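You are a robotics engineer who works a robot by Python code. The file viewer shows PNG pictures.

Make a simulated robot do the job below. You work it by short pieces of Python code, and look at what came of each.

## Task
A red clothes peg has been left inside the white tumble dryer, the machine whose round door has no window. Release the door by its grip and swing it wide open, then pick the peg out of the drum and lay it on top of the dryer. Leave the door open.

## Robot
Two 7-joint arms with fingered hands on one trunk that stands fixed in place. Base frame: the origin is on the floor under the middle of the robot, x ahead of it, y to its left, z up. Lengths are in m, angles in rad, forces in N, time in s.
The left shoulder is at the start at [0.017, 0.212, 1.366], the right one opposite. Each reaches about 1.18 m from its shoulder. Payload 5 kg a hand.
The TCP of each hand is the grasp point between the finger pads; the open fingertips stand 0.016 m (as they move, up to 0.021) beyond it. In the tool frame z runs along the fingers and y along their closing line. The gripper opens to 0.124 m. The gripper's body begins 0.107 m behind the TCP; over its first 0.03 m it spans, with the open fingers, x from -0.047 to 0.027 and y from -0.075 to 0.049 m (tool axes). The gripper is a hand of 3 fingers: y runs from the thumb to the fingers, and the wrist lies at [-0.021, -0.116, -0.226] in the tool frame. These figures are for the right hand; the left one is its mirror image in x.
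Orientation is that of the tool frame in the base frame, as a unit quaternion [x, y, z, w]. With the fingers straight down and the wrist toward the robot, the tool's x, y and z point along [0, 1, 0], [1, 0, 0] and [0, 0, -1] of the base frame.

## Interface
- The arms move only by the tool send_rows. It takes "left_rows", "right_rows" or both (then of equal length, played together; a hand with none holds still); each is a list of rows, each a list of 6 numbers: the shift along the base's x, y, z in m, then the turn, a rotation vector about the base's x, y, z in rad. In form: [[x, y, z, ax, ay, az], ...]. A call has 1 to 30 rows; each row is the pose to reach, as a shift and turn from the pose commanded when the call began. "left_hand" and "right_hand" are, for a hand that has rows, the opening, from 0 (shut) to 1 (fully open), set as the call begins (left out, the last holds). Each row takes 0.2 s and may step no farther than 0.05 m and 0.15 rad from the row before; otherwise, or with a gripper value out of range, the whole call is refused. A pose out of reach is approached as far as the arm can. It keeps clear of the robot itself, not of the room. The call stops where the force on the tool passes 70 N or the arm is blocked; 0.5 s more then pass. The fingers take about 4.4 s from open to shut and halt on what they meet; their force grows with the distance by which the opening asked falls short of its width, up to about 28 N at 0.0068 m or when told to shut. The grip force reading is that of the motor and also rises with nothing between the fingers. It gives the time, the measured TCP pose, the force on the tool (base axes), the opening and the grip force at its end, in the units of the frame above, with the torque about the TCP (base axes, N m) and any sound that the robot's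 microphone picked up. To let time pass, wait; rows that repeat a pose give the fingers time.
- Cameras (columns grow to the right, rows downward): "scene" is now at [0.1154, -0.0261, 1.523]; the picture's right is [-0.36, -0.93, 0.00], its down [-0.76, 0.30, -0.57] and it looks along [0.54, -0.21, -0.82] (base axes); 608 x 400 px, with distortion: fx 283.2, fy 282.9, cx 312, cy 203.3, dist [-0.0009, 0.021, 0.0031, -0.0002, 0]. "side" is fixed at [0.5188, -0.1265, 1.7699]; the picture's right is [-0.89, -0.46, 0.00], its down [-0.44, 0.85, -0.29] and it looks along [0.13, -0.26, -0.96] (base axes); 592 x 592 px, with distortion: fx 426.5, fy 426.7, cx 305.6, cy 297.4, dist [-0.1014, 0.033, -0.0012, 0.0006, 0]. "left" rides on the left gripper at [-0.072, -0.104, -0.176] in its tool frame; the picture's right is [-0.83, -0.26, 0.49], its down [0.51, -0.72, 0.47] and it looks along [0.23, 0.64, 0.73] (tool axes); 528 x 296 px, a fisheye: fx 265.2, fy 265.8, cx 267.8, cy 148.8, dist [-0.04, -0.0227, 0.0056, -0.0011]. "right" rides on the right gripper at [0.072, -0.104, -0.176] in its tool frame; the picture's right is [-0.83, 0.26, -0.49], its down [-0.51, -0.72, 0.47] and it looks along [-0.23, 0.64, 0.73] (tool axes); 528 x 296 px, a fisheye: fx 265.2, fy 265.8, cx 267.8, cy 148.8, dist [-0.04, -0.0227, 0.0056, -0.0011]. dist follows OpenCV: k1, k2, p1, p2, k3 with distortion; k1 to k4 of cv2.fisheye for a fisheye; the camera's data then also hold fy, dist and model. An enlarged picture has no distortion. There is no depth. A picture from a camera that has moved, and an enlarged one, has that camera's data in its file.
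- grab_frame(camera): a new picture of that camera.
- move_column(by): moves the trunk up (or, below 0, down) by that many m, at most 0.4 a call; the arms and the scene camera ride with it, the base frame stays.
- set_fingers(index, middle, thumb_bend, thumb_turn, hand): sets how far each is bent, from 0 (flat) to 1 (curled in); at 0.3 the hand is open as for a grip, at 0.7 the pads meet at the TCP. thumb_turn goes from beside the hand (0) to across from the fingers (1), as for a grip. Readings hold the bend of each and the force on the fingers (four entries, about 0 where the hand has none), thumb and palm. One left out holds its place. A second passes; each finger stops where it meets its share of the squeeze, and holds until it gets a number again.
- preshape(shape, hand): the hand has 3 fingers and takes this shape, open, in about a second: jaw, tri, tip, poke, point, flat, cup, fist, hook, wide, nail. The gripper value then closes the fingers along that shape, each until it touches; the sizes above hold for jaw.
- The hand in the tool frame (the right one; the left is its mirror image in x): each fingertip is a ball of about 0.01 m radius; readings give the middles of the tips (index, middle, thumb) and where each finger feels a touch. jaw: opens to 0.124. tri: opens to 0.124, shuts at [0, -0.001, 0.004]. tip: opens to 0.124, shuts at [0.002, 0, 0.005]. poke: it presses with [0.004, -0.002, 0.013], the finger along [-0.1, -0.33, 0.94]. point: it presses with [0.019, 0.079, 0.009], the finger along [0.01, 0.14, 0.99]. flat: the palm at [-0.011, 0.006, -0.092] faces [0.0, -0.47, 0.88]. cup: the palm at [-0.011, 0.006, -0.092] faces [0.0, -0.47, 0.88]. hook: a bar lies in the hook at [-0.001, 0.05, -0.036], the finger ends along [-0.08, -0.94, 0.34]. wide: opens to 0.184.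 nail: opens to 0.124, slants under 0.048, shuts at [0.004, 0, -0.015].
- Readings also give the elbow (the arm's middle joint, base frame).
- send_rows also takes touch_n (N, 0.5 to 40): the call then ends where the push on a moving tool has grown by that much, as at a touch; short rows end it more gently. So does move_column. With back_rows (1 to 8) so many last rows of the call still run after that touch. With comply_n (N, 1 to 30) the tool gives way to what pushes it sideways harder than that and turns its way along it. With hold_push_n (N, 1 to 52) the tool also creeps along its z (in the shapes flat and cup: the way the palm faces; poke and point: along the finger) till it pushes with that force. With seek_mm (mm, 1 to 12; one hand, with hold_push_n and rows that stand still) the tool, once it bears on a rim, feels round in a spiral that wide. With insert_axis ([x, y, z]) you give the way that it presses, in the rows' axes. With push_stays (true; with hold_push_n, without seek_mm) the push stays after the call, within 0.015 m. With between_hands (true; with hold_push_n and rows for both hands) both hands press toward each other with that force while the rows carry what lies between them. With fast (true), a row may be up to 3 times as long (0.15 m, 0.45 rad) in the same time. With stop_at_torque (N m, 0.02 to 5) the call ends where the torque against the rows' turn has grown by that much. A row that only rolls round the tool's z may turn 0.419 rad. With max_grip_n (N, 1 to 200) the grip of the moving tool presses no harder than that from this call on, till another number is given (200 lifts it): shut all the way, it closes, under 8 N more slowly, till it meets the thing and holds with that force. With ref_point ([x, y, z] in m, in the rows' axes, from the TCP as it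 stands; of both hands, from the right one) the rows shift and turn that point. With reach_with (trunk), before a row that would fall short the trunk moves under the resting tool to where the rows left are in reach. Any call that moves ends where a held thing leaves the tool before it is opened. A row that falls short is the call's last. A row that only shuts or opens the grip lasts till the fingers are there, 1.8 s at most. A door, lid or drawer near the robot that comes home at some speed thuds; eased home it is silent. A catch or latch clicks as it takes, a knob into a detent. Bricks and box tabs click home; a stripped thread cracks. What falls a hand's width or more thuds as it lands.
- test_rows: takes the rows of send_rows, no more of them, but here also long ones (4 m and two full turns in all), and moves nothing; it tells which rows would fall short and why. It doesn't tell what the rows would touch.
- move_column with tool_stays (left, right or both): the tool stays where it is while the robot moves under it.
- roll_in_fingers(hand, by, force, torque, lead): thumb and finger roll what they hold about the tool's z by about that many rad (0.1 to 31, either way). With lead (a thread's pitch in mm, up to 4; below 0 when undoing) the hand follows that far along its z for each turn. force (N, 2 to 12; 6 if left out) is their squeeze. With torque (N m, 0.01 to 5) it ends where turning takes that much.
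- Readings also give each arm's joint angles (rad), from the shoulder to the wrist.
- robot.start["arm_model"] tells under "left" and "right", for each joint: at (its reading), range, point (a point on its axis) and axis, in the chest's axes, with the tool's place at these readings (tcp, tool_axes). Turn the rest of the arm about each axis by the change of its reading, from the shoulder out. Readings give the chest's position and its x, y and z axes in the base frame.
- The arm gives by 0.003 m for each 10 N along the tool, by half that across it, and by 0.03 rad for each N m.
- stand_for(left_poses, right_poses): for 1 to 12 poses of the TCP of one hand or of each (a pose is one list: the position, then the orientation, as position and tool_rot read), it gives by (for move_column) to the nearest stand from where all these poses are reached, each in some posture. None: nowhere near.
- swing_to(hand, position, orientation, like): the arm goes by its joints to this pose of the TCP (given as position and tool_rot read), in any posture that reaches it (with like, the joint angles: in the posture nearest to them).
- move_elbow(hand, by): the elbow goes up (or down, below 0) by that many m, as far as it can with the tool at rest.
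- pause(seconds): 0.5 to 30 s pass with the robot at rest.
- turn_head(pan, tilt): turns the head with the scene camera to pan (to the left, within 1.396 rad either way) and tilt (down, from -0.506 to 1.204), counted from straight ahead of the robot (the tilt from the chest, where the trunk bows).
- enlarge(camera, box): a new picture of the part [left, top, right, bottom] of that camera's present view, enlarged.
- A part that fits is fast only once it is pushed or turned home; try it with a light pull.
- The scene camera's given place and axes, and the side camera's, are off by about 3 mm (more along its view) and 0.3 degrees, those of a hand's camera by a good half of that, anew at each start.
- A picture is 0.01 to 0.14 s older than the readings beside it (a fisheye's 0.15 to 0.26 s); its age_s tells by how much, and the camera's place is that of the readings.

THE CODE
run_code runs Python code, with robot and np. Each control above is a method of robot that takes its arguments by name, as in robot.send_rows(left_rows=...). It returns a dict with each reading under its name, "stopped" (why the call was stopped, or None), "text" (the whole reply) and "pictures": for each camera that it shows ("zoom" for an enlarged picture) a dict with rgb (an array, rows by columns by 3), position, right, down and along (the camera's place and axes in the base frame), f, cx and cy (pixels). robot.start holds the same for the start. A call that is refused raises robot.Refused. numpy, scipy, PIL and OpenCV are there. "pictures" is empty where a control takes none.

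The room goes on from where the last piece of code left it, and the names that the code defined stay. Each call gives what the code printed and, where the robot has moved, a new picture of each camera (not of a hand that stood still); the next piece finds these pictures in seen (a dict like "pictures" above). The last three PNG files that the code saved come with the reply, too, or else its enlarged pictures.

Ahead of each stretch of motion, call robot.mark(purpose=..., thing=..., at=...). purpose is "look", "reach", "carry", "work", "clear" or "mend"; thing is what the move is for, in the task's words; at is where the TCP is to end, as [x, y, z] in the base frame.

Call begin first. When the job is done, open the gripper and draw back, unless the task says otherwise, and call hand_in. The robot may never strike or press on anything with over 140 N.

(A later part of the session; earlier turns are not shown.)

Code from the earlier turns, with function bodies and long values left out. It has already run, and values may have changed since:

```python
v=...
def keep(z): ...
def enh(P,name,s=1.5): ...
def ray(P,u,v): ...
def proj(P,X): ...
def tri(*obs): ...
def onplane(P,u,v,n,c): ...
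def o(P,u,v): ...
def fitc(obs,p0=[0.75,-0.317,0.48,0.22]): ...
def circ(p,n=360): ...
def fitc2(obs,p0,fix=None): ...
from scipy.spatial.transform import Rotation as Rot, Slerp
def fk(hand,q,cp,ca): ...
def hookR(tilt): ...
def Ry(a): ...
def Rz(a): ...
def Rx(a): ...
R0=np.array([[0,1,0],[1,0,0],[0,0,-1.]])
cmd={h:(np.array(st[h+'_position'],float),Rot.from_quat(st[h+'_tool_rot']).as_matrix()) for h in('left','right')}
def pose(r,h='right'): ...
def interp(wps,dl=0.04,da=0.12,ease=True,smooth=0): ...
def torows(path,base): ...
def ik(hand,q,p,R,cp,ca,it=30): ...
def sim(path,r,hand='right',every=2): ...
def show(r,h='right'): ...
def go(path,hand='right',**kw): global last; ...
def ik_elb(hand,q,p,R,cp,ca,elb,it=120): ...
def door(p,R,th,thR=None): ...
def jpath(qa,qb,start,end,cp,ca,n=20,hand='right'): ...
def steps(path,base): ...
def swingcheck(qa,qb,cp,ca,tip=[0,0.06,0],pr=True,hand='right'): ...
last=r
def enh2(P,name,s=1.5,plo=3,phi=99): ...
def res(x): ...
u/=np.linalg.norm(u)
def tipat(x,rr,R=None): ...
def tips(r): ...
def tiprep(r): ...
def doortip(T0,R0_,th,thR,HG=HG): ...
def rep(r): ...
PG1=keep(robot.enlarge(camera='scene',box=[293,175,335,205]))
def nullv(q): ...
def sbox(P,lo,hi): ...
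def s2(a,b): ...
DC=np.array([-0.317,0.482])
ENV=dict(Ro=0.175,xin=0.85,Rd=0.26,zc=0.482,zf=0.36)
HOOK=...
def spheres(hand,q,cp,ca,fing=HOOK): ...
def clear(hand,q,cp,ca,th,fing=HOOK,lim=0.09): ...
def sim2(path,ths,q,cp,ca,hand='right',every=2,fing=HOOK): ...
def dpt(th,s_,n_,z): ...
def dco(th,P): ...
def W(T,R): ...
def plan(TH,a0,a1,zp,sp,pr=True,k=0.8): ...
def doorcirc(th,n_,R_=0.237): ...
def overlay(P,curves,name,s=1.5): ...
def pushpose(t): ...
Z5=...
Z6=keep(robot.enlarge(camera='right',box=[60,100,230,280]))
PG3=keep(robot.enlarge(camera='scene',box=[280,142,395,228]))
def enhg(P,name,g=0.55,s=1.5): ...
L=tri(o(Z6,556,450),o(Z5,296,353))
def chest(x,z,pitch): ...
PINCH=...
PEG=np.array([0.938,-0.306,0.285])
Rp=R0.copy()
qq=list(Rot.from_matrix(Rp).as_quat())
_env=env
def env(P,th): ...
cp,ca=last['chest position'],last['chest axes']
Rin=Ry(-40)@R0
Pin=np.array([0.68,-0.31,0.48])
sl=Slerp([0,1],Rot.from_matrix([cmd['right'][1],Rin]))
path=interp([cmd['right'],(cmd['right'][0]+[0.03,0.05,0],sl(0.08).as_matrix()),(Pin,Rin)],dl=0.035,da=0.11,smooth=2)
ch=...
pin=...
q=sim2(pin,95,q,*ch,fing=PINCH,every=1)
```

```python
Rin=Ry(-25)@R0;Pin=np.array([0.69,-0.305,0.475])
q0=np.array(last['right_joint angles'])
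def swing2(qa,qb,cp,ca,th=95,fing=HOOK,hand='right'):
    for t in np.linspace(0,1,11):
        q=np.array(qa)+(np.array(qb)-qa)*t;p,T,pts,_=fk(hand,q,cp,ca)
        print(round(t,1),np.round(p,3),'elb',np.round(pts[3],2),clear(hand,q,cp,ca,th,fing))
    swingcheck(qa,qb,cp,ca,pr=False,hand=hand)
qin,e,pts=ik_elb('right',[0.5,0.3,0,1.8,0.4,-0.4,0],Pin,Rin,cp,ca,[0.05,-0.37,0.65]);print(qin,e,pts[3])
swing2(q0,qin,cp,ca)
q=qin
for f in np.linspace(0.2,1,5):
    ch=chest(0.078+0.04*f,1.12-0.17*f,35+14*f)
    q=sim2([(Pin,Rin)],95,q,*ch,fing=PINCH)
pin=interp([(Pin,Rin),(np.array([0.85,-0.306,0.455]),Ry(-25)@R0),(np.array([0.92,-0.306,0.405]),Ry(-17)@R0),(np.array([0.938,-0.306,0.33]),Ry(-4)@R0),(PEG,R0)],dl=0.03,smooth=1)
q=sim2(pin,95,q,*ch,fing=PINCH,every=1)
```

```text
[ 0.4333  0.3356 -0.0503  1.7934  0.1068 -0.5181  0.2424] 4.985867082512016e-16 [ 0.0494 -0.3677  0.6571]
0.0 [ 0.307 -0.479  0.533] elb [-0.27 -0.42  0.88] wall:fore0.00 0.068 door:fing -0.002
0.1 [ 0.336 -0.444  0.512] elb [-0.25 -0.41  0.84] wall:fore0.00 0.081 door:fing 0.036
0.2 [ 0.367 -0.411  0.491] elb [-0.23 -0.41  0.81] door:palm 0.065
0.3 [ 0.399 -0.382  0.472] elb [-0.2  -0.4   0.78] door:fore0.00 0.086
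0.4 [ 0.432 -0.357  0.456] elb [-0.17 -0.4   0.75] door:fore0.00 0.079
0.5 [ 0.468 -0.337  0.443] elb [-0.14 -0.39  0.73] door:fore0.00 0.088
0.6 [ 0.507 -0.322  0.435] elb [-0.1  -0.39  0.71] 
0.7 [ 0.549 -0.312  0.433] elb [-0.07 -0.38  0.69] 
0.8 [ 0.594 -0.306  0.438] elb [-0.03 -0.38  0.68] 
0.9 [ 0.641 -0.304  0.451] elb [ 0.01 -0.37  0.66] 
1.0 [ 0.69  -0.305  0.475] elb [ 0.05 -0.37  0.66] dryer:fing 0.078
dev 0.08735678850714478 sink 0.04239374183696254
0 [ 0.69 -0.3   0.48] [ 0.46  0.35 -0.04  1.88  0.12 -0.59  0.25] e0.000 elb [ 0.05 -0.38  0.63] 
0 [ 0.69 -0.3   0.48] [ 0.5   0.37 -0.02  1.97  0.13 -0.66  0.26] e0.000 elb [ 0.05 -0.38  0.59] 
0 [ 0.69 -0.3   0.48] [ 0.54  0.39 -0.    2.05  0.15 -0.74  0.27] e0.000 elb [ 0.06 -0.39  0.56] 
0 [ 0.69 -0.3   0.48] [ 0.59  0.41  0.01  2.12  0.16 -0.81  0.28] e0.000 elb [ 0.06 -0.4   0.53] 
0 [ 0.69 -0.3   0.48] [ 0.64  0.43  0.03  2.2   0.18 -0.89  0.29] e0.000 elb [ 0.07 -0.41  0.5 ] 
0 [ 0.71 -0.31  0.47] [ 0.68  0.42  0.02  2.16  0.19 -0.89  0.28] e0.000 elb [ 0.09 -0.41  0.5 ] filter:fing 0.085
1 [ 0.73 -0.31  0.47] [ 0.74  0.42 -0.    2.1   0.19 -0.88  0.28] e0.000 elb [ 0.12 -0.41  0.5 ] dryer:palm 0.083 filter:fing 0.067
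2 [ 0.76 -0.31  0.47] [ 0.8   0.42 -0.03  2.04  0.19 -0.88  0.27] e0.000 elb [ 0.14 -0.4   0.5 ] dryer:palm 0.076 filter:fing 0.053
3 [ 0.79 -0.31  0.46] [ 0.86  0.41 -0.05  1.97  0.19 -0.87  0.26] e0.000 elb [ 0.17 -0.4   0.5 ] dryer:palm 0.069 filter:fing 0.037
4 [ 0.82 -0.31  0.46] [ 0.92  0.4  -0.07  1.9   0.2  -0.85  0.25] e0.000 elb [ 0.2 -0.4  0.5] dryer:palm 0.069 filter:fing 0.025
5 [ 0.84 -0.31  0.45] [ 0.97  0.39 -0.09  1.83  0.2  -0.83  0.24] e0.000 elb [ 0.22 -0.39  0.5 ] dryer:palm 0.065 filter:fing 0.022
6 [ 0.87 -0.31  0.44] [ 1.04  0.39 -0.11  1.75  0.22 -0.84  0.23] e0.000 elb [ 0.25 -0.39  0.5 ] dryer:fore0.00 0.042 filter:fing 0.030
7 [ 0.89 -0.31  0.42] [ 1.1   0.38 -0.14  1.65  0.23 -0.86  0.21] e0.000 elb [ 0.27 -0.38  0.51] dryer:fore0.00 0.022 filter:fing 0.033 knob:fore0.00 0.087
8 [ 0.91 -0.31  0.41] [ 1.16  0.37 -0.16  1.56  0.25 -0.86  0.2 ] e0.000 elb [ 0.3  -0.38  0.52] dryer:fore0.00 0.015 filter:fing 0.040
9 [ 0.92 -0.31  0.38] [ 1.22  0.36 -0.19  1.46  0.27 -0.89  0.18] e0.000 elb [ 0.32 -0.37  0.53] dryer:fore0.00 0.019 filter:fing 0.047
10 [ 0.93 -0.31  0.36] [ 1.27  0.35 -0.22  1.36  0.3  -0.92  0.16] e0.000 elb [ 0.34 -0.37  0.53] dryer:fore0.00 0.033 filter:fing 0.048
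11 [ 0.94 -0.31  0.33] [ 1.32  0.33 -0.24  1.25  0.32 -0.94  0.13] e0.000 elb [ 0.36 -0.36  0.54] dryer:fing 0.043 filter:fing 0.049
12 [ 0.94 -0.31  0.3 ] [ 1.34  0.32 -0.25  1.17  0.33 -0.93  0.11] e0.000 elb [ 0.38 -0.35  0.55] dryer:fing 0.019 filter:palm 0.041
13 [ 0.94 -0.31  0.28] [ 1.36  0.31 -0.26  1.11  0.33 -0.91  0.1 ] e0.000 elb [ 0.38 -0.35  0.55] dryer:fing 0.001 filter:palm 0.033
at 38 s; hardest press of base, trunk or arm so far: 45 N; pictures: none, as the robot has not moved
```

```python
Rin=Ry(-32)@R0;Pin=np.array([0.65,-0.305,0.475])
qin,e,pts=ik_elb('right',[0.5,0.3,0,1.8,0.3,-0.4,0],Pin,Rin,cp,ca,[0.0,-0.37,0.65]);print(qin,e,pts[3])
swing2(q0,qin,cp,ca)
q=qin
for f in np.linspace(0.2,1,5):
    ch=chest(0.078+0.04*f,1.12-0.17*f,35+14*f)
    q=sim2([(Pin,Rin)],95,q,*ch,fing=PINCH)
def swing(p,R,like,hand='right'):
    global last
    r=robot.swing_to(hand=hand,position=list(map(float,p)),orientation=list(map(float,Rot.from_matrix(R).as_quat())),like=list(map(float,like)))
    last=r;cmd[hand]=(np.array(p),R) if r['stopped'] is None else pose(r,hand);return r
if e<1e-3 and abs(qin[4])<0.8 and qin[5]<-0.15:
    robot.mark(purpose='reach',thing='red clothes peg',at=[0.938,-0.306,0.28])
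    r=swing(Pin,Rin,qin);rep(r)
    if r['stopped'] is None and np.abs(np.array(r['right_joint angles'])-qin).max()<0.4:
        r=robot.preshape(shape='nail',hand='right');last=r
        r=robot.move_column(by=-0.17,tool_stays='both');last=r;print(r['text'])
```

```text
[ 0.3124  0.3294 -0.0322  1.8336 -0.032  -0.3267  0.3611] 5.207513880046348e-16 [-0.0049 -0.3655  0.6651]
0.0 [ 0.307 -0.479  0.533] elb [-0.27 -0.42  0.88] wall:fore0.00 0.068 door:fing -0.002
0.1 [ 0.331 -0.448  0.51 ] elb [-0.25 -0.41  0.85] wall:fore0.00 0.081 door:fing 0.033
0.2 [ 0.357 -0.42   0.489] elb [-0.23 -0.41  0.82] door:palm 0.058
0.3 [ 0.385 -0.395  0.47 ] elb [-0.21 -0.4   0.79] door:palm 0.078
0.4 [ 0.415 -0.374  0.454] elb [-0.19 -0.4   0.77] 
0.5 [ 0.448 -0.356  0.442] elb [-0.16 -0.39  0.74] 
0.6 [ 0.484 -0.341  0.435] elb [-0.13 -0.39  0.72] 
0.7 [ 0.522 -0.329  0.434] elb [-0.1  -0.38  0.71] 
0.8 [ 0.563 -0.32   0.44 ] elb [-0.07 -0.38  0.69] 
0.9 [ 0.606 -0.312  0.453] elb [-0.04 -0.37  0.68] 
1.0 [ 0.65  -0.305  0.475] elb [-0.   -0.37  0.67] 
dev 0.07792961561755528 sink 0.04069997745971754
0 [ 0.65 -0.3   0.48] [ 0.34  0.35 -0.02  1.93 -0.02 -0.4   0.37] e0.000 elb [-0.01 -0.38  0.64] 
0 [ 0.65 -0.3   0.48] [ 0.37  0.38 -0.01  2.01  0.   -0.47  0.37] e0.000 elb [-0.01 -0.39  0.61] 
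0 [ 0.65 -0.3   0.48] [ 0.4   0.4   0.01  2.1   0.02 -0.54  0.38] e0.000 elb [-0.   -0.4   0.58] 
0 [ 0.65 -0.3   0.48] [ 0.44  0.42  0.02  2.18  0.04 -0.61  0.39] e0.000 elb [ 0.   -0.41  0.55] 
0 [ 0.65 -0.3   0.48] [ 0.48  0.45  0.04  2.25  0.07 -0.68  0.4 ] e0.000 elb [ 0.01 -0.42  0.52] 
right_position: [0.6504, -0.3037, 0.4755]
right_tool_rot: [0.68, 0.679, 0.195, 0.194]
right_force: [0.0, -0.9, -0.5]
right_wrist_torque: [0.03, 0.01, -0.01]
right_width: 0.0399
right_finger_force: 0.0
right_shape: hook
right_bend: [0.59, 0.52, 0.75, 0.13]
right_finger forces: [0.0, 0.1, 0.0, 0.0, 0.0, 0.0]
right_fingertips: [[0.0109, 0.0423, -0.0201], [-0.0152, 0.0474, -0.0125], [0.0623, 0.0589, -0.0516]]
right_joint angles: [0.312, 0.332, -0.033, 1.833, -0.035, -0.326, 0.367]
right_elbow: [-0.0058, -0.366, 0.6644]
trunk travel left (down, up): [-0.299, 0.264]
chest position: [0.0777, -0.0001, 1.1216]
chest axes: [[0.8193, 0.0, -0.5734], [0.0, 1.0, 0.0], [0.5734, 0.0, 0.8193]]
head pan, tilt: [-0.368, 0.958]
hardest press of base, trunk or arm so far: 45 N
stops so far: 1
  i [ 0.6757 -0.2929  0.515 ] rad -0.1251 tan 0.0172
  m [ 0.684  -0.319   0.5112] rad -0.1504 tan 0.0249
  t [ 0.6731 -0.2416  0.5506] rad -0.0635 tan 0.0276
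time: 46.7
left_position: [0.6384, -0.0495, 1.0362]
left_tool_rot: [0.707, 0.707, 0.001, 0.001]
left_force: [0.6, -0.2, -0.4]
left_wrist_torque: [0.03, 0.02, -0.01]
left_width: 0.1235
left_finger_force: 0.0
left_shape: jaw
left_bend: [0.3, 0.3, 0.3, 0.97]
left_finger forces: [0.0, 0.0, 0.1, 0.0, 0.0, 0.1]
left_fingertips: [[-0.0087, 0.0712, 0.0036], [0.0158, 0.0707, 0.005], [0.0002, -0.0724, 0.0023]]
left_joint angles: [2.613, 0.398, -1.08, 1.993, 1.377, -2.009, 1.468]
left_elbow: [0.571, 0.3668, 1.07]
right_position: [0.6505, -0.3037, 0.4755]
right_tool_rot: [0.68, 0.68, 0.195, 0.194]
right_force: [-0.2, 0.1, 0.2]
right_wrist_torque: [-0.03, 0.0, -0.01]
right_width: 0.1166
right_finger_force: 0.0
right_shape: nail
right_bend: [0.31, 0.93, 0.3, 0.97]
right_finger forces: [0.0, 0.0, 0.1, 0.0, 0.1, 0.0]
right_fingertips: [[0.0013, 0.0716, 0.0031], [-0.0128, -0.004, -0.0566], [0.0007, -0.0721, 0.0019]]
right_joint angles: [0.372, 0.456, 0.051, 2.274, 0.063, -0.681, 0.408]
right_elbow: [0.0076, -0.4245, 0.5228]
trunk travel left (down, up): [-0.129, 0.434]
chest position: [0.1233, 0.0001, 0.9449]
chest axes: [[0.7208, 0.0, -0.6931], [0.0, 1.0, 0.0], [0.6931, 0.0, 0.7208]]
head pan, tilt: [-0.368, 0.958]
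hardest press of base, trunk or arm so far: 45 N
stops so far: 1
at 47 s; hardest press of base, trunk or arm so far: 45 N; pictures: scene, right, side
```

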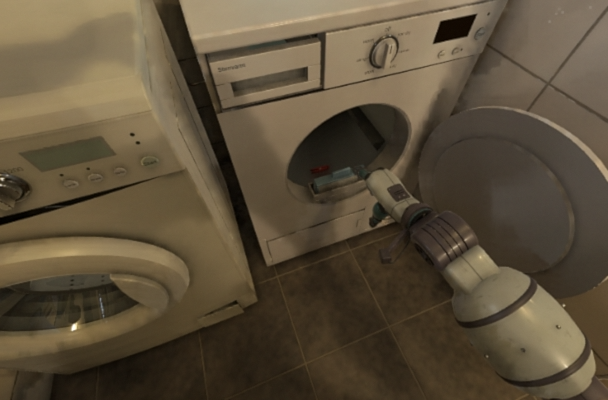

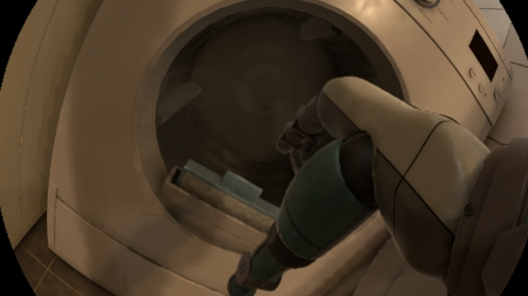

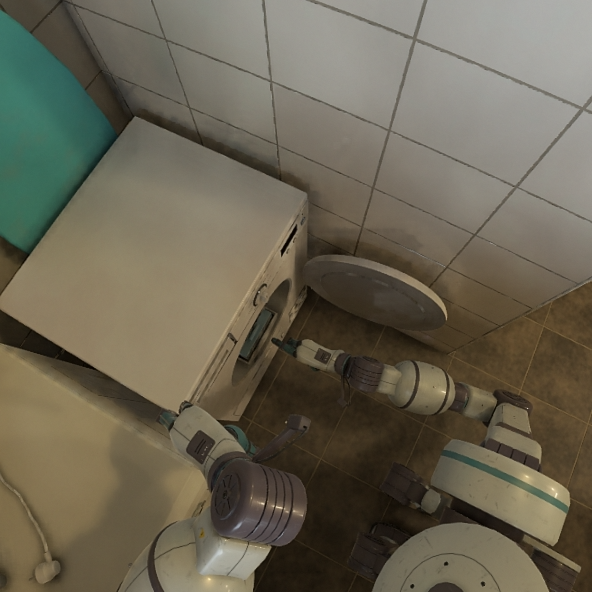

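```python
PG4=keep(robot.enlarge(camera='scene',box=[300,150,375,200]));enhg(PG4,'g1.png')
Z7=keep(robot.enlarge(camera='right',box=[130,0,410,270]));enhg(Z7,'g2.png')
cp,ca=last['chest position'],last['chest axes']
cmd['right']=pose(last)
Pa=(np.array([0.915,-0.306,0.405]),Ry(-21)@R0)
pin=interp([cmd['right'],(np.array([0.845,-0.306,0.472]),Ry(-35)@R0),Pa],dl=0.02,da=0.07,smooth=2)
pdn=interp([Pa,(np.array([0.938,-0.306,0.33]),Ry(-4)@R0),(PEG-[0,0,0.015],R0)],dl=0.03,smooth=1)
q=sim2(pin+pdn,95,last['right_joint angles'],cp,ca,fing=PINCH,every=1)
print(len(pin),robot.test_rows(right_rows=torows(pin+pdn,cmd['right']))['text'])
```

```text
0 [ 0.66 -0.3   0.48] [ 0.41  0.46  0.04  2.25  0.07 -0.69  0.41] e0.000 elb [ 0.02 -0.42  0.52] 
1 [ 0.68 -0.3   0.47] [ 0.45  0.46  0.02  2.22  0.07 -0.69  0.4 ] e0.000 elb [ 0.04 -0.42  0.51] 
2 [ 0.7  -0.3   0.47] [ 0.5   0.46  0.01  2.18  0.07 -0.69  0.4 ] e0.000 elb [ 0.06 -0.42  0.51] 
3 [ 0.72 -0.3   0.47] [ 0.54  0.46 -0.01  2.15  0.07 -0.69  0.4 ] e0.000 elb [ 0.08 -0.42  0.5 ] filter:fing 0.082
4 [ 0.74 -0.3   0.47] [ 0.58  0.45 -0.02  2.11  0.08 -0.69  0.39] e0.000 elb [ 0.1  -0.42  0.5 ] dryer:palm 0.083 filter:fing 0.071
5 [ 0.76 -0.3   0.47] [ 0.63  0.45 -0.04  2.07  0.08 -0.68  0.39] e0.000 elb [ 0.11 -0.42  0.5 ] dryer:palm 0.077 filter:fing 0.063
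6 [ 0.78 -0.31  0.47] [ 0.67  0.45 -0.05  2.03  0.08 -0.67  0.39] e0.000 elb [ 0.13 -0.42  0.5 ] dryer:palm 0.074 filter:fing 0.049
7 [ 0.8  -0.31  0.47] [ 0.71  0.44 -0.07  1.99  0.08 -0.67  0.38] e0.000 elb [ 0.15 -0.41  0.5 ] dryer:palm 0.070 filter:fing 0.039
8 [ 0.82 -0.31  0.47] [ 0.75  0.44 -0.08  1.94  0.09 -0.66  0.38] e0.000 elb [ 0.17 -0.41  0.5 ] dryer:palm 0.067 filter:fing 0.035
9 [ 0.83 -0.31  0.47] [ 0.79  0.43 -0.09  1.9   0.09 -0.64  0.37] e0.000 elb [ 0.18 -0.41  0.5 ] dryer:palm 0.069 filter:fing 0.033
10 [ 0.85 -0.31  0.46] [ 0.83  0.43 -0.11  1.85  0.1  -0.65  0.36] e0.000 elb [ 0.2  -0.41  0.5 ] dryer:palm 0.075 filter:fing 0.032
11 [ 0.87 -0.31  0.45] [ 0.88  0.44 -0.14  1.8   0.13 -0.69  0.36] e0.000 elb [ 0.22 -0.41  0.5 ] dryer:fore0.00 0.071 filter:fing 0.034
12 [ 0.88 -0.31  0.44] [ 0.93  0.44 -0.17  1.74  0.15 -0.72  0.35] e0.000 elb [ 0.24 -0.41  0.51] dryer:fore0.00 0.056 filter:fing 0.032
13 [ 0.89 -0.31  0.43] [ 0.98  0.44 -0.19  1.68  0.18 -0.74  0.33] e0.000 elb [ 0.26 -0.41  0.51] dryer:fore0.00 0.043 filter:fing 0.030
14 [ 0.91 -0.31  0.41] [ 1.02  0.44 -0.22  1.63  0.21 -0.77  0.32] e0.000 elb [ 0.28 -0.41  0.52] dryer:fore0.00 0.032 filter:fing 0.034
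15 [ 0.92 -0.31  0.4 ] [ 1.05  0.44 -0.23  1.58  0.22 -0.78  0.31] e0.000 elb [ 0.29 -0.41  0.52] dryer:fore0.00 0.029 filter:fing 0.039
16 [ 0.92 -0.31  0.39] [ 1.08  0.43 -0.25  1.53  0.25 -0.8   0.3 ] e0.000 elb [ 0.31 -0.4   0.53] dryer:fore0.00 0.031 filter:fing 0.042
17 [ 0.93 -0.31  0.37] [ 1.14  0.43 -0.29  1.44  0.3  -0.87  0.27] e0.000 elb [ 0.33 -0.4   0.53] dryer:fore0.00 0.033 filter:fing 0.045
18 [ 0.93 -0.31  0.34] [ 1.21  0.41 -0.32  1.33  0.34 -0.92  0.24] e0.000 elb [ 0.36 -0.39  0.54] dryer:fore0.00 0.043 filter:fing 0.047
19 [ 0.94 -0.31  0.31] [ 1.24  0.39 -0.34  1.24  0.36 -0.92  0.21] e0.000 elb [ 0.37 -0.38  0.55] dryer:fing 0.027 filter:palm 0.043
20 [ 0.94 -0.31  0.29] [ 1.26  0.38 -0.35  1.16  0.37 -0.9   0.19] e0.000 elb [ 0.38 -0.38  0.55] dryer:fing 0.004 filter:palm 0.031
21 [ 0.94 -0.31  0.27] [ 1.27  0.36 -0.36  1.11  0.37 -0.88  0.18] e0.000 elb [ 0.38 -0.37  0.55] dryer:fing -0.014 filter:fore0.00 0.022
16 every row is in reach
right fingertips at the last pose, as now bent (base frame): [[1.009, -0.306, 0.267], [0.933, -0.32, 0.326], [0.866, -0.307, 0.267]]
at 51 s; hardest press of base, trunk or arm so far: 45 N; pictures: scene, side, g1.png, g2.png
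```

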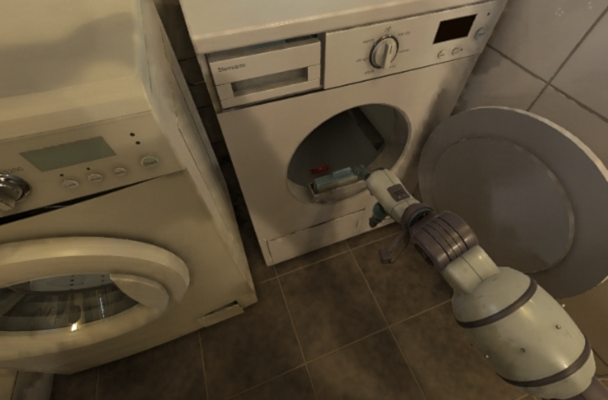

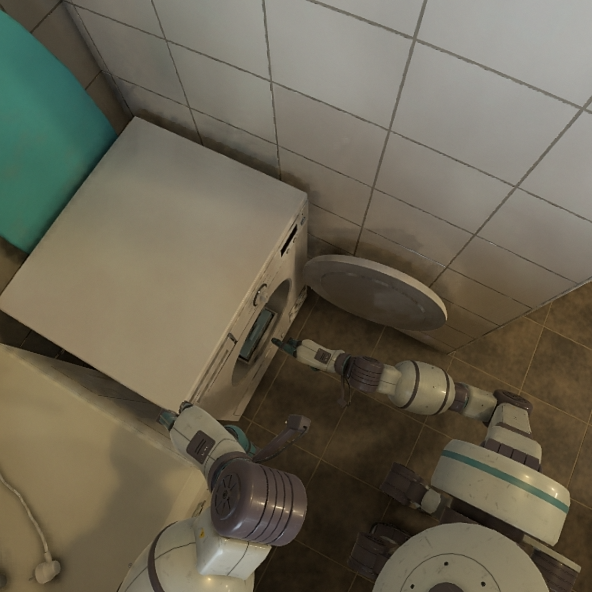

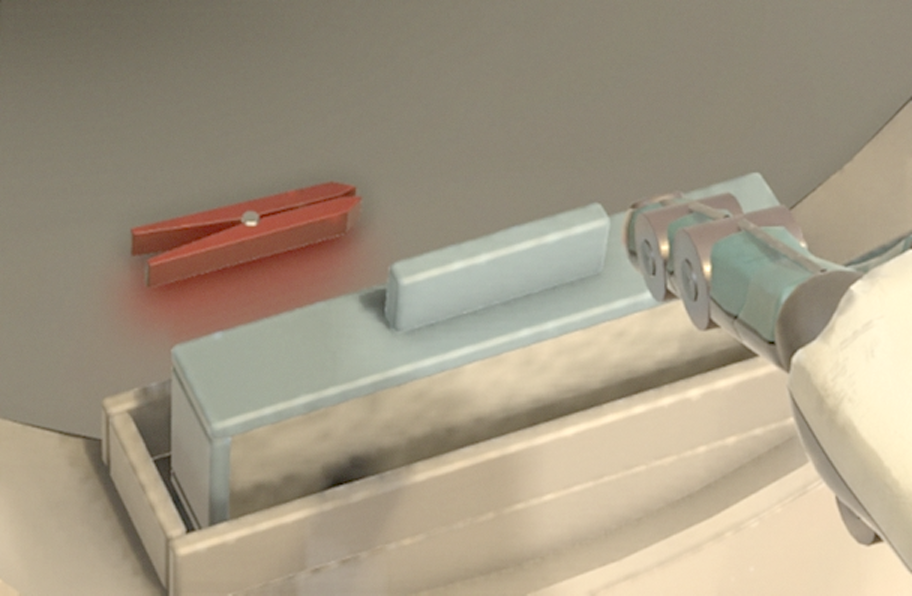

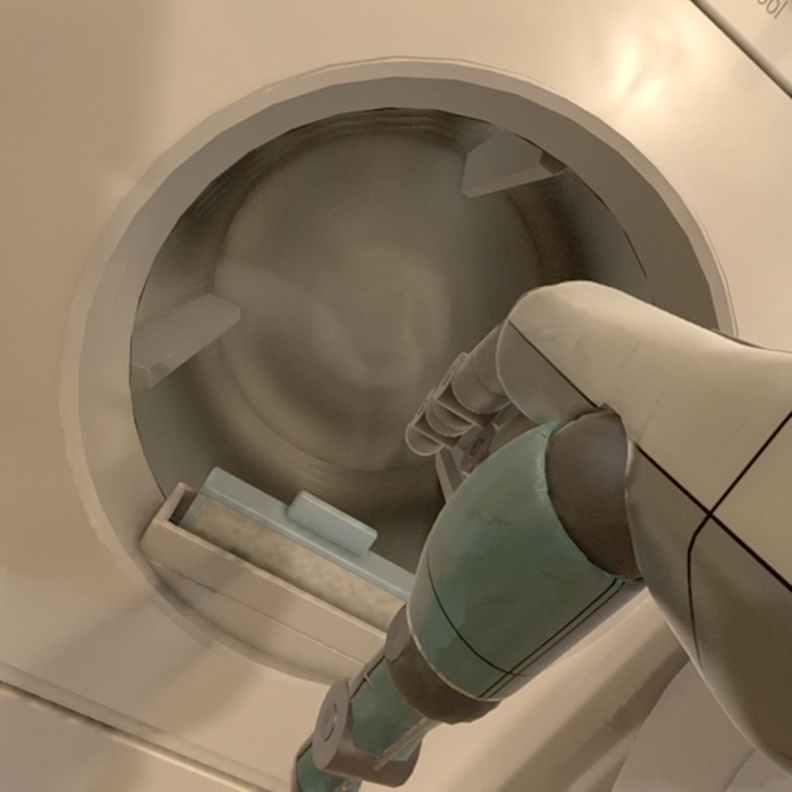

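```python
print('peg pin',tri(o(PG1,457,269),o(PG4,251,217)))
print('handle L',tri(o(PG4,396,270),o(Z7,302,492),o(Z6,595,358)),'R',tri(o(PG4,601,205),o(Z7,378,531),o(Z6,604,298)))
robot.mark(purpose='reach',thing='red clothes peg',at=[0.938,-0.306,0.275])
r=go(pin,right_hand=0.25);rep(r)
PH1=r['pictures']['right'];print(proj(PH1,PEG))
u,v=proj(PH1,PEG)[0]
Z8=keep(robot.enlarge(camera='right',box=[int(u-60),int(max(0,min(v-50,196))),int(u+60),int(min(296,max(v+50,100)))]));enhg(Z8,'g1.png')
```

```text
peg pin (array([ 0.941 , -0.3069,  0.2766]), [0.0, 0.0])
handle L (array([ 0.8021, -0.2882,  0.409 ]), [0.0018, 0.0029, 0.0016]) R (array([ 0.8026, -0.3462,  0.4106]), [0.0024, 0.0034, 0.0019])
right_position: [0.9146, -0.3069, 0.4058]
right_tool_rot: [0.695, 0.695, 0.131, 0.128]
right_force: [-0.4, -0.7, -0.1]
right_wrist_torque: [0.01, 0.0, 0.01]
right_width: 0.0314
right_finger_force: 0.1
right_shape: nail
right_bend: [0.71, 0.93, 0.5, 1.0]
right_finger forces: [0.0, 0.0, 0.0, 0.0, 0.1, 0.0]
right_fingertips: [[0.0044, 0.0259, -0.0152], [-0.0131, -0.0039, -0.0571], [0.0031, -0.0264, -0.0164]]
right_joint angles: [1.042, 0.431, -0.22, 1.592, 0.227, -0.78, 0.295]
right_elbow: [0.2945, -0.4057, 0.5164]
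right joints allow a turn about the tool's z of: [3.665, -3.665]
trunk travel left (down, up): [-0.129, 0.434]
chest position: [0.1233, 0.0001, 0.9449]
chest axes: [[0.7209, 0.0, -0.6931], [0.0, 1.0, 0.0], [0.6931, 0.0, 0.7209]]
head pan, tilt: [-0.368, 0.958]
hardest press of base, trunk or arm so far: 45 N
stops so far: 1
  i [ 0.9333 -0.3026  0.4293] rad -0.1704 tan -0.0562
  m [ 0.8904 -0.3202  0.4576] rad -0.1743 tan -0.0230
  t [ 0.8841 -0.3038  0.4116] rad -0.1791 tan -0.0717
Traceback (most recent call last):
  File "code42", line 6, in <module>
    PH1=r['pictures']['right'];print(proj(PH1,PEG))
        ~~~~~~~~~~~~~^^^^^^^^^
KeyError: 'right'
at 55 s; hardest press of base, trunk or arm so far: 45 N; pictures: scene, right, side
```

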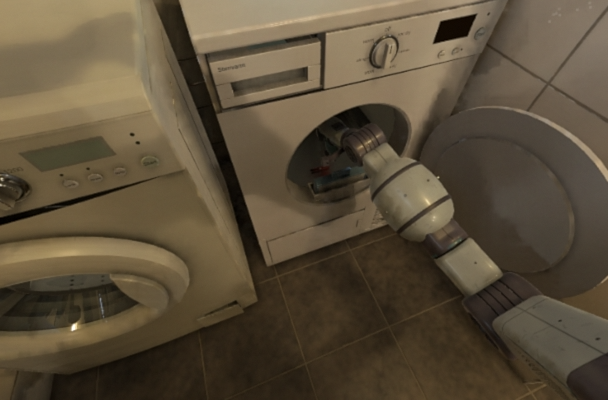

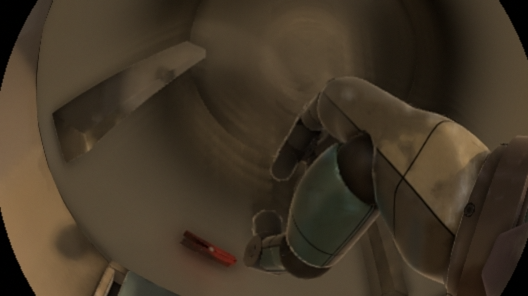

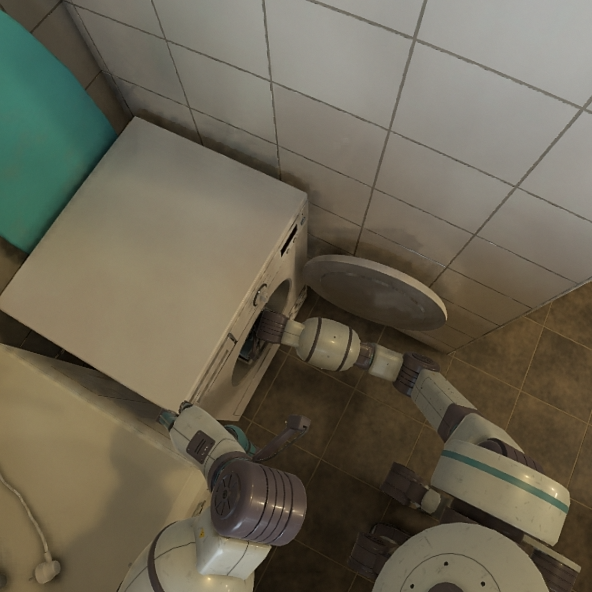

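```python
PH1=seen['right']
Z8=keep(robot.enlarge(camera='right',box=[168,210,250,286]));enhg(Z8,'g1.png')
print((proj(Z8,[0.941,-0.3069,0.2766])+.5)*1.5-.5)
PG5=keep(robot.enlarge(camera='scene',box=[285,95,445,225]));enhg(PG5,'g2.png')
```

```text
[[460.3796 371.2405]]
at 55 s; hardest press of base, trunk or arm so far: 45 N; pictures: g1.png, g2.png
```

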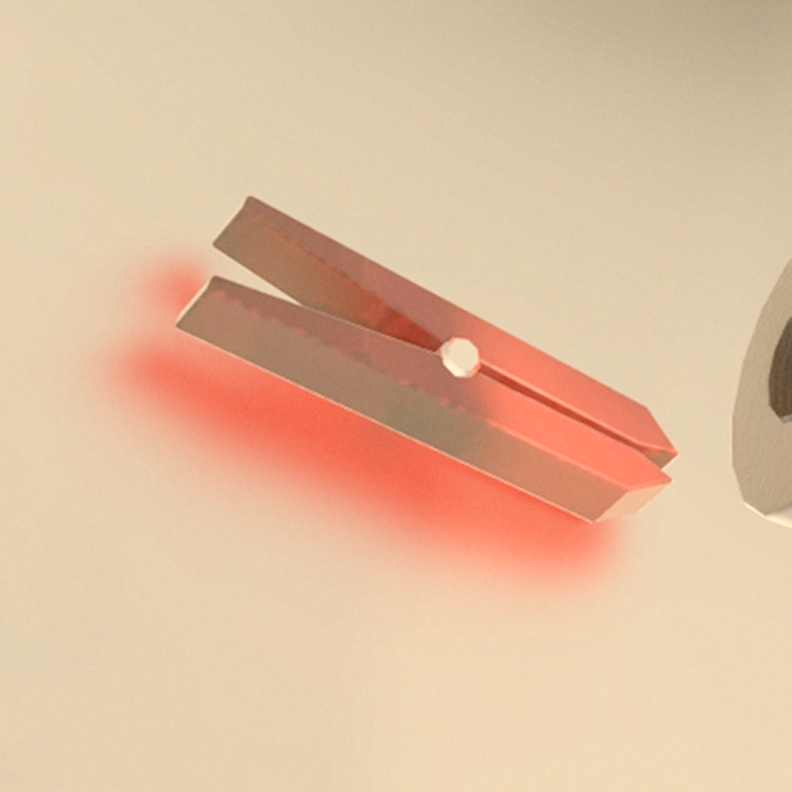

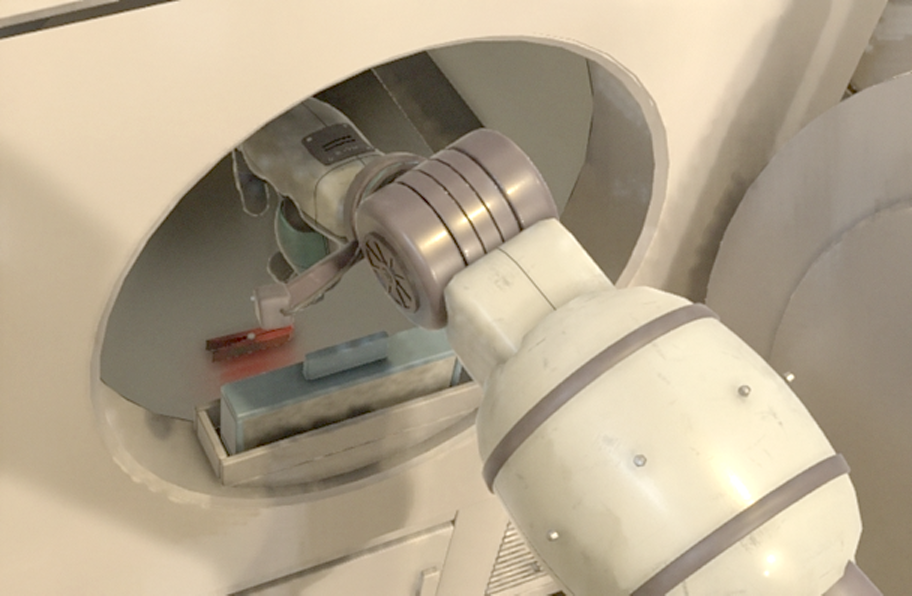

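```python
print(tri(o(PG1,457,269),o(PG4,251,217),o(Z8,461,355)))
for z in (0.276,):
    a=onplane(*o(Z8,250,197),[0,0,1],z);b=onplane(*o(Z8,646,407),[0,0,1],z);c=onplane(*o(Z8,209,288),[0,0,1],z);d_=onplane(*o(Z8,627,489),[0,0,1],z)
    print(a,b,c,d_);dv=(a-b)+(c-d_);yaw=np.degrees(np.arctan2(-dv[0],dv[1]));print('yaw',yaw)
Rg=Rz(yaw)@R0
cp,ca=last['chest position'],last['chest axes']
pdn=interp([cmd['right'],(np.array([0.938,-0.308,0.335]),Rz(yaw)@Ry(-5)@R0),(np.array([0.942,-0.311,0.31]),Rg)],dl=0.016,da=0.06,smooth=1)
q=sim2(pdn,95,last['right_joint angles'],cp,ca,fing=PINCH,every=2)
t=robot.test_rows(right_rows=torows(pdn,cmd['right']))['text'];print(t)
if t.startswith('every'):
    robot.mark(purpose='reach',thing='red clothes peg',at=[0.942,-0.311,0.262])
    r=go(pdn);rep(r)
    PH2=robot.grab_frame(camera='right')['pictures']['right']
    u,v=proj(PH2,[0.942,-0.307,0.285])[0]
    Z9=keep(robot.enlarge(camera='right',box=[int(u-60),int(v-60),int(u+60),int(v+60)]));enhg(Z9,'g1.png')
    PG5=keep(robot.enlarge(camera='scene',box=[285,95,445,225]));enhg(PG5,'g2.png')
```

```text
(array([ 0.9432, -0.3073,  0.2747]), [0.0008, 0.0006, 0.0014])
[ 0.9525 -0.2698  0.276 ] [ 0.949 -0.336  0.276] [ 0.9368 -0.2698  0.276 ] [ 0.9355 -0.3358  0.276 ]
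yaw -2.064430078336569
0 [ 0.92 -0.31  0.4 ] [ 1.06  0.42 -0.23  1.56  0.23 -0.8   0.29] e0.000 elb [ 0.3  -0.4   0.52] dryer:fore0.00 0.029 filter:fing 0.041
2 [ 0.93 -0.31  0.37] [ 1.12  0.41 -0.26  1.47  0.26 -0.87  0.28] e0.000 elb [ 0.32 -0.39  0.53] dryer:fore0.00 0.030 filter:fing 0.045
4 [ 0.93 -0.31  0.34] [ 1.19  0.39 -0.29  1.35  0.29 -0.92  0.26] e0.000 elb [ 0.35 -0.39  0.54] dryer:fore0.00 0.041 filter:fing 0.048
6 [ 0.94 -0.31  0.32] [ 1.25  0.37 -0.31  1.23  0.33 -0.97  0.22] e0.000 elb [ 0.38 -0.38  0.55] dryer:fing 0.035 filter:palm 0.054
7 [ 0.94 -0.31  0.31] [ 1.27  0.37 -0.31  1.19  0.34 -0.97  0.21] e0.000 elb [ 0.38 -0.37  0.55] dryer:fing 0.027 filter:palm 0.052
every row is in reach
right fingertips at the last pose, as now bent (base frame): [[0.968, -0.309, 0.325], [0.937, -0.325, 0.367], [0.916, -0.308, 0.326]]
right_position: [0.9414, -0.3131, 0.3108]
right_tool_rot: [0.719, 0.695, 0.001, 0.001]
right_force: [-0.1, -1.0, 0.1]
right_wrist_torque: [0.0, 0.01, 0.0]
right_width: 0.0314
right_finger_force: 0.1
right_shape: nail
right_bend: [0.71, 0.93, 0.5, 1.0]
right_finger forces: [0.1, 0.0, 0.1, 0.0, 0.0, 0.0]
right_fingertips: [[0.0044, 0.0259, -0.0152], [-0.0131, -0.0039, -0.0571], [0.0031, -0.0264, -0.0164]]
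right_joint angles: [1.262, 0.374, -0.318, 1.203, 0.346, -0.967, 0.211]
right_elbow: [0.3871, -0.378, 0.5495]
right joints allow a turn about the tool's z of: [1.92, -1.396]
trunk travel left (down, up): [-0.129, 0.434]
chest position: [0.1233, 0.0001, 0.9447]
chest axes: [[0.7208, 0.0, -0.6931], [-0.0001, 1.0, 0.0], [0.6931, 0.0, 0.7208]]
head pan, tilt: [-0.368, 0.958]
hardest press of base, trunk or arm so far: 45 N
stops so far: 1
  i [ 0.9674 -0.3096  0.3261] rad -0.2207 tan -0.1466
  m [ 0.9369 -0.3261  0.3679] rad -0.2178 tan -0.1018
  t [ 0.9151 -0.3091  0.3271] rad -0.2198 tan -0.1459
at 57 s; hardest press of base, trunk or arm so far: 45 N; pictures: scene, right, side, g1.png, g2.png
```

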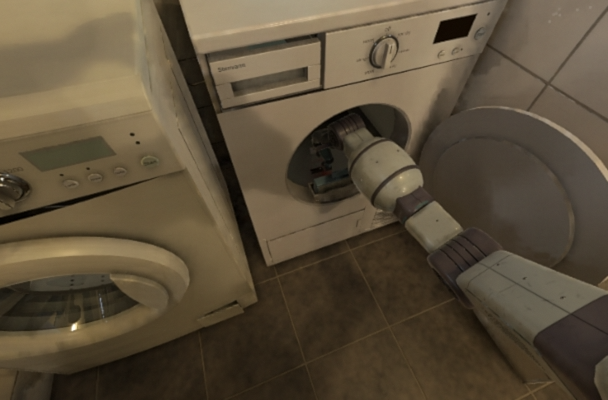

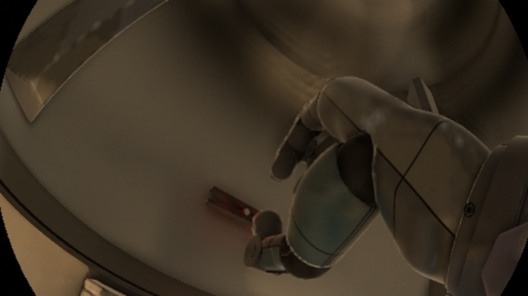

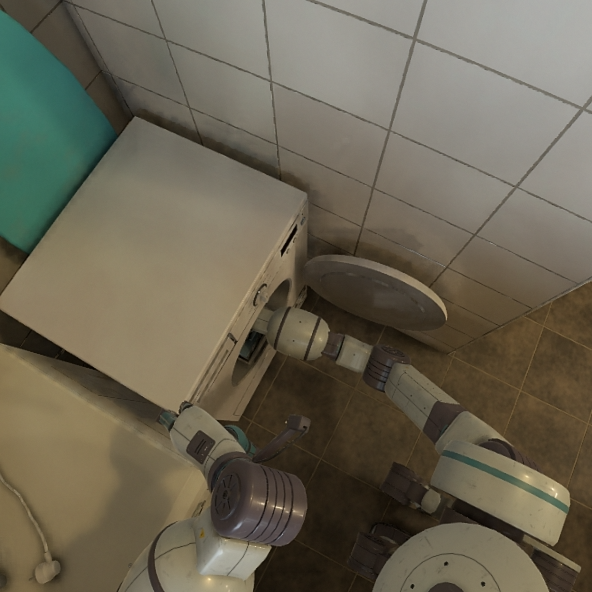

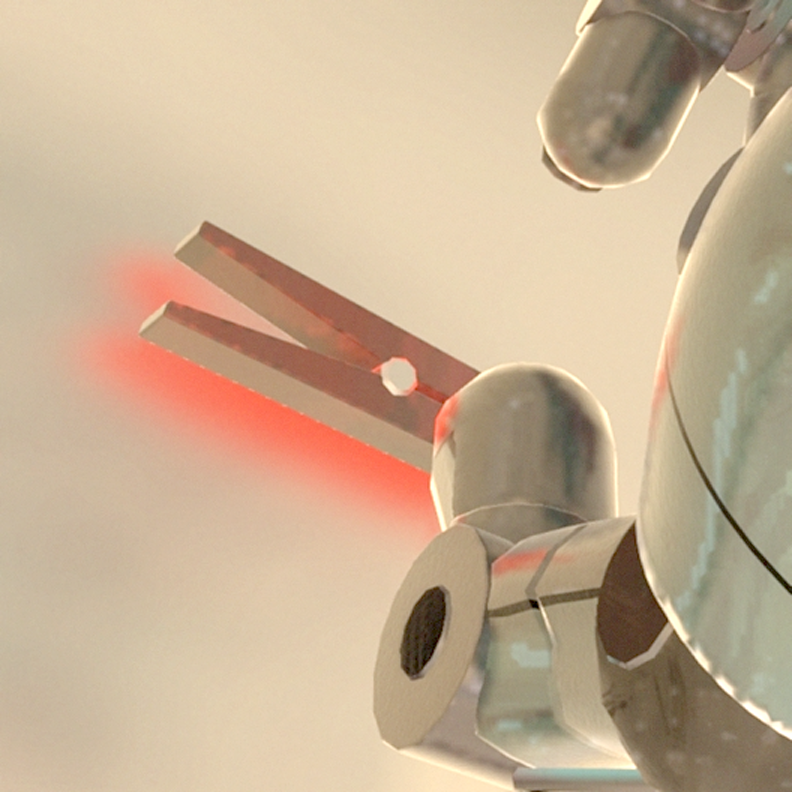

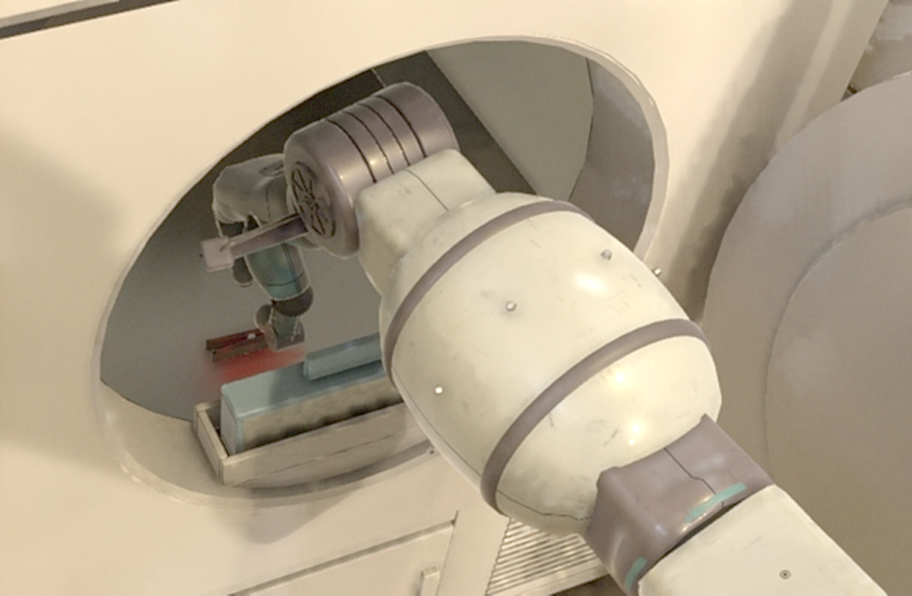

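```python
print('pin',tri(o(Z8,461,355),o(Z9,399,375)),tri(o(PG1,457,269),o(PG4,251,217),o(Z8,461,355),o(Z9,399,375)))
print('far top',tri(o(Z8,250,197),o(Z9,206,221)))
print('near top',tri(o(Z8,215,276),o(Z9,171,301)))
print('near bottom',tri(o(Z8,176,325),o(Z9,138,334)))
print('far bottom',tri(o(Z8,213,244),o(Z9,175,256)))
print((proj(Z9,tips(last))+.5)*1.5-.5)
```

```text
pin (array([ 0.9395, -0.3055,  0.2824]), [0.0008, 0.0008]) (array([ 0.9432, -0.3076,  0.275 ]), [0.0008, 0.0006, 0.0015, 0.0012])
far top (array([ 0.9486, -0.27  ,  0.2813]), [0.001, 0.001])
near top (array([ 0.9347, -0.2699,  0.282 ]), [0.0009, 0.0009])
near bottom (array([ 0.9325, -0.2691,  0.2723]), [0.0009, 0.0009])
far bottom (array([ 0.9458, -0.2692,  0.2728]), [0.001, 0.001])
[[609.9562 115.4295]
 [880.8377 242.0953]
 [523.6242 458.6273]]
at 57 s; hardest press of base, trunk or arm so far: 45 N; pictures: none, as the robot has not moved
```

```python
p0,R_=cmd['right']
path=[(np.array([p0[0],p0[1],z]),R_) for z in list(np.arange(0.305,0.268,-0.005))+list(np.arange(0.267,0.249,-0.002))]
t=robot.test_rows(right_rows=torows(path,cmd['right']))['text'];print(t)
if t.startswith('every'):
    robot.mark(purpose='reach',thing='red clothes peg',at=[0.941,-0.313,0.26])
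    r=go(path,touch_n=3);rep(r)
    Z10=keep(robot.enlarge(camera='right',box=[200,130,330,260]));enhg(Z10,'g1.png')
    PG5=keep(robot.enlarge(camera='scene',box=[285,95,445,225]));enhg(PG5,'g2.png')
```

```text
every row is in reach
right fingertips at the last pose, as now bent (base frame): [[0.968, -0.309, 0.264], [0.937, -0.325, 0.306], [0.916, -0.308, 0.265]]
right_position: [0.9419, -0.3121, 0.2606]
right_tool_rot: [0.719, 0.695, 0.002, 0.001]
right_force: [0.5, -0.1, 1.6]
right_wrist_torque: [0.01, 0.02, 0.0]
right_width: 0.0313
right_finger_force: 0.1
right_shape: nail
right_bend: [0.71, 0.93, 0.5, 1.0]
right_finger forces: [1.7, 0.0, 0.0, 0.0, 0.1, 0.0]
right_fingertips: [[0.0038, 0.0245, -0.0154], [-0.0131, -0.0039, -0.0571], [0.0031, -0.0264, -0.0164]]
right_touch: [[0.0087, 0.0197, -0.0047], -, -]
right_joint angles: [1.264, 0.344, -0.325, 1.087, 0.339, -0.86, 0.188]
right_elbow: [0.3862, -0.3614, 0.5483]
right joints allow a turn about the tool's z of: [1.745, -1.222]
trunk travel left (down, up): [-0.13, 0.434]
chest position: [0.1231, 0.0002, 0.9447]
chest axes: [[0.7209, -0.0001, -0.693], [0.0, 1.0, -0.0001], [0.693, 0.0001, 0.7209]]
head pan, tilt: [-0.368, 0.958]
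hardest press of base, trunk or arm so far: 45 N
stops so far: 1
stopped in row 15 (right hand): the force on the tool changed by as much as was asked; the commanded pose now lies on the row's line, as far along as the tool got
  i [ 0.9664 -0.3092  0.2761] rad -0.2415 tan -0.1920
  m [ 0.9373 -0.3251  0.3177] rad -0.2383 tan -0.1476
  t [ 0.9156 -0.3081  0.2769] rad -0.2403 tan -0.1917
at 61 s; hardest press of base, trunk or arm so far: 45 N; pictures: scene, right, side, g1.png, g2.png
```

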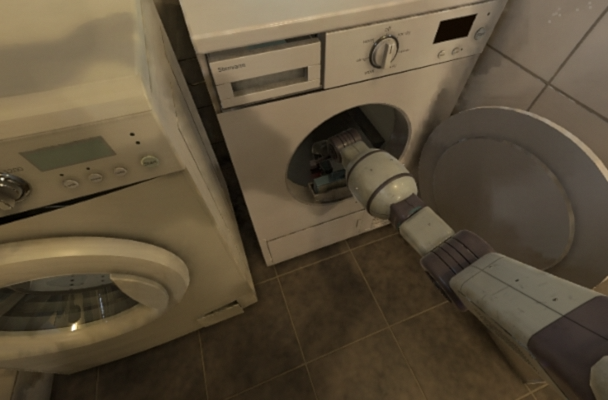

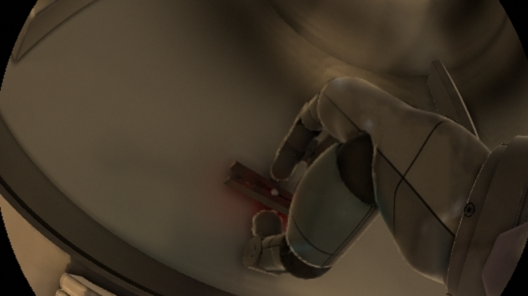

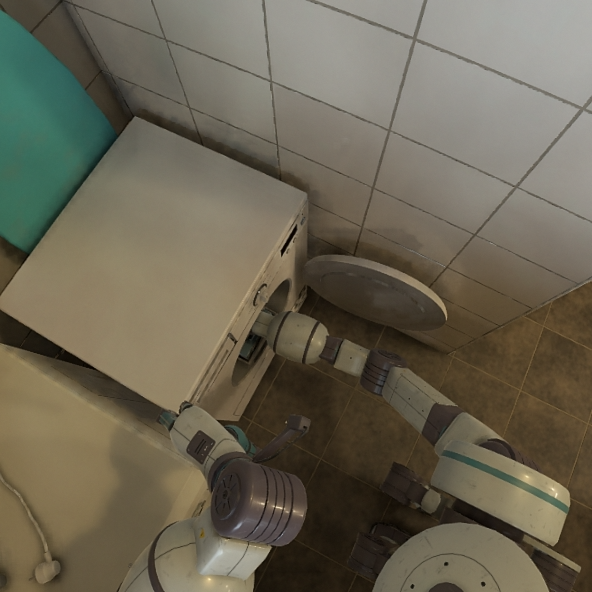

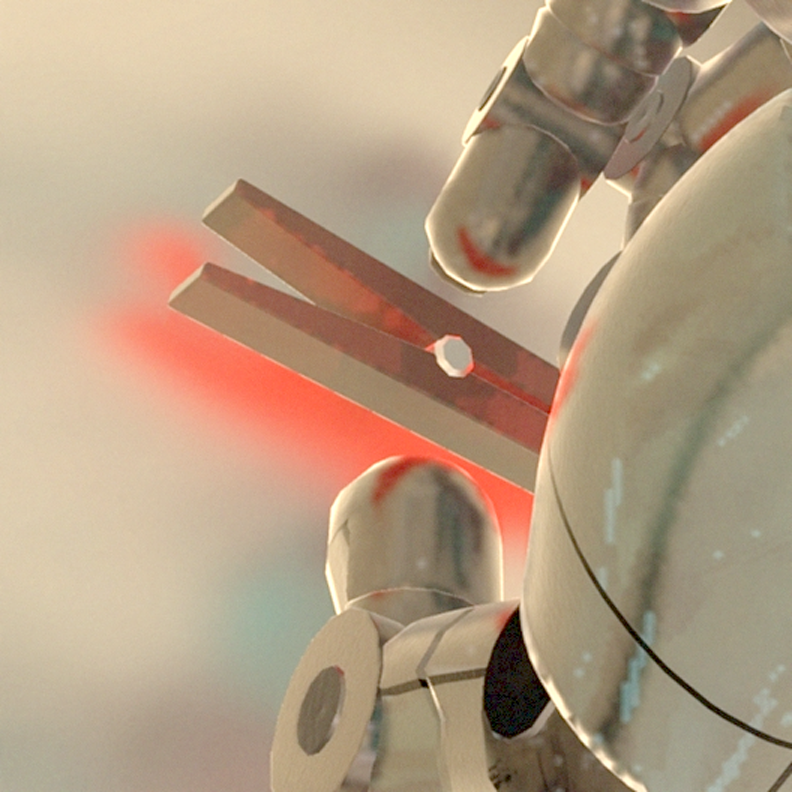

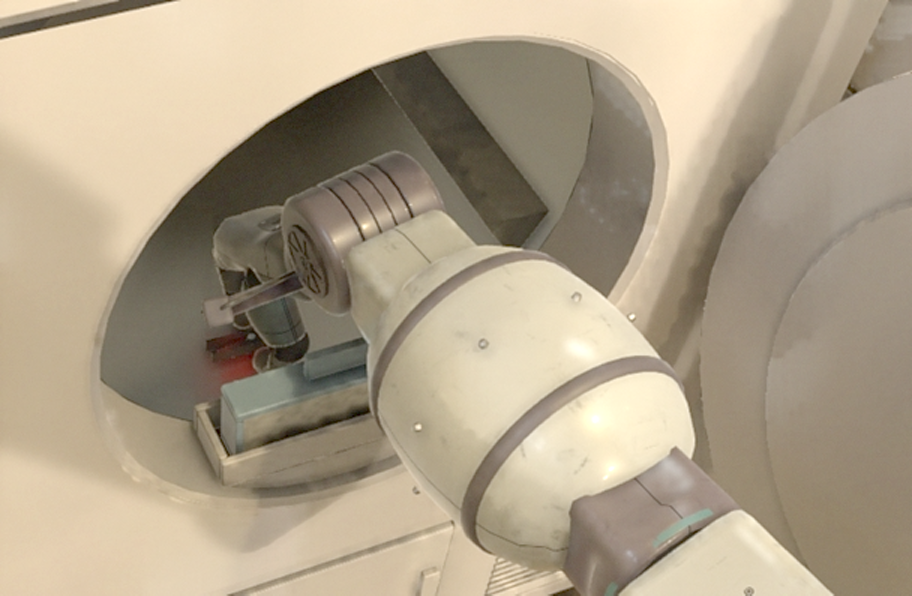

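```python
r=robot.send_rows(right_rows=[[0]*6]*3,right_hand=0,max_grip_n=5,hold_push_n=3);last=r;cmd['right']=pose(r);rep(r)
Z10=keep(robot.enlarge(camera='right',box=[200,130,330,260]));enhg(Z10,'g1.png')
```

```text
right_position: [0.941, -0.3107, 0.2607]
right_tool_rot: [0.719, 0.695, 0.002, 0.0]
right_force: [-0.5, 0.1, 3.3]
right_mean force: [-0.08, -0.11, 3.2]
right_wrist_torque: [0.01, -0.06, -0.01]
right_width: 0.0094
right_finger_force: 5.3
right_shape: nail
right_bend: [0.74, 0.99, 0.5, 1.0]
right_finger forces: [6.7, 0.0, 0.1, 0.0, 5.0, 0.0]
right_fingertips: [[0.0063, 0.0122, -0.0145], [-0.0131, -0.0037, -0.0688], [0.0018, -0.0184, -0.0159]]
right_touch: [[0.0067, 0.0053, -0.0121], -, [0.0021, -0.0089, -0.0161]]
right_joint angles: [1.264, 0.344, -0.325, 1.086, 0.337, -0.859, 0.188]
right_elbow: [0.3862, -0.3614, 0.5483]
right joints allow a turn about the tool's z of: [1.745, -1.222]
trunk travel left (down, up): [-0.13, 0.434]
chest position: [0.1231, 0.0002, 0.9447]
chest axes: [[0.7209, -0.0001, -0.693], [0.0, 1.0, -0.0001], [0.693, 0.0001, 0.7209]]
head pan, tilt: [-0.368, 0.958]
hardest press of base, trunk or arm so far: 45 N
stops so far: 1
  i [ 0.9534 -0.3049  0.2753] rad -0.2380 tan -0.1946
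  m [ 0.9367 -0.3239  0.3295] rad -0.2321 tan -0.1375
  t [ 0.9226 -0.3083  0.2766] rad -0.2406 tan -0.1919
at 63 s; hardest press of base, trunk or arm so far: 45 N; pictures: scene, right, side, g1.png
```

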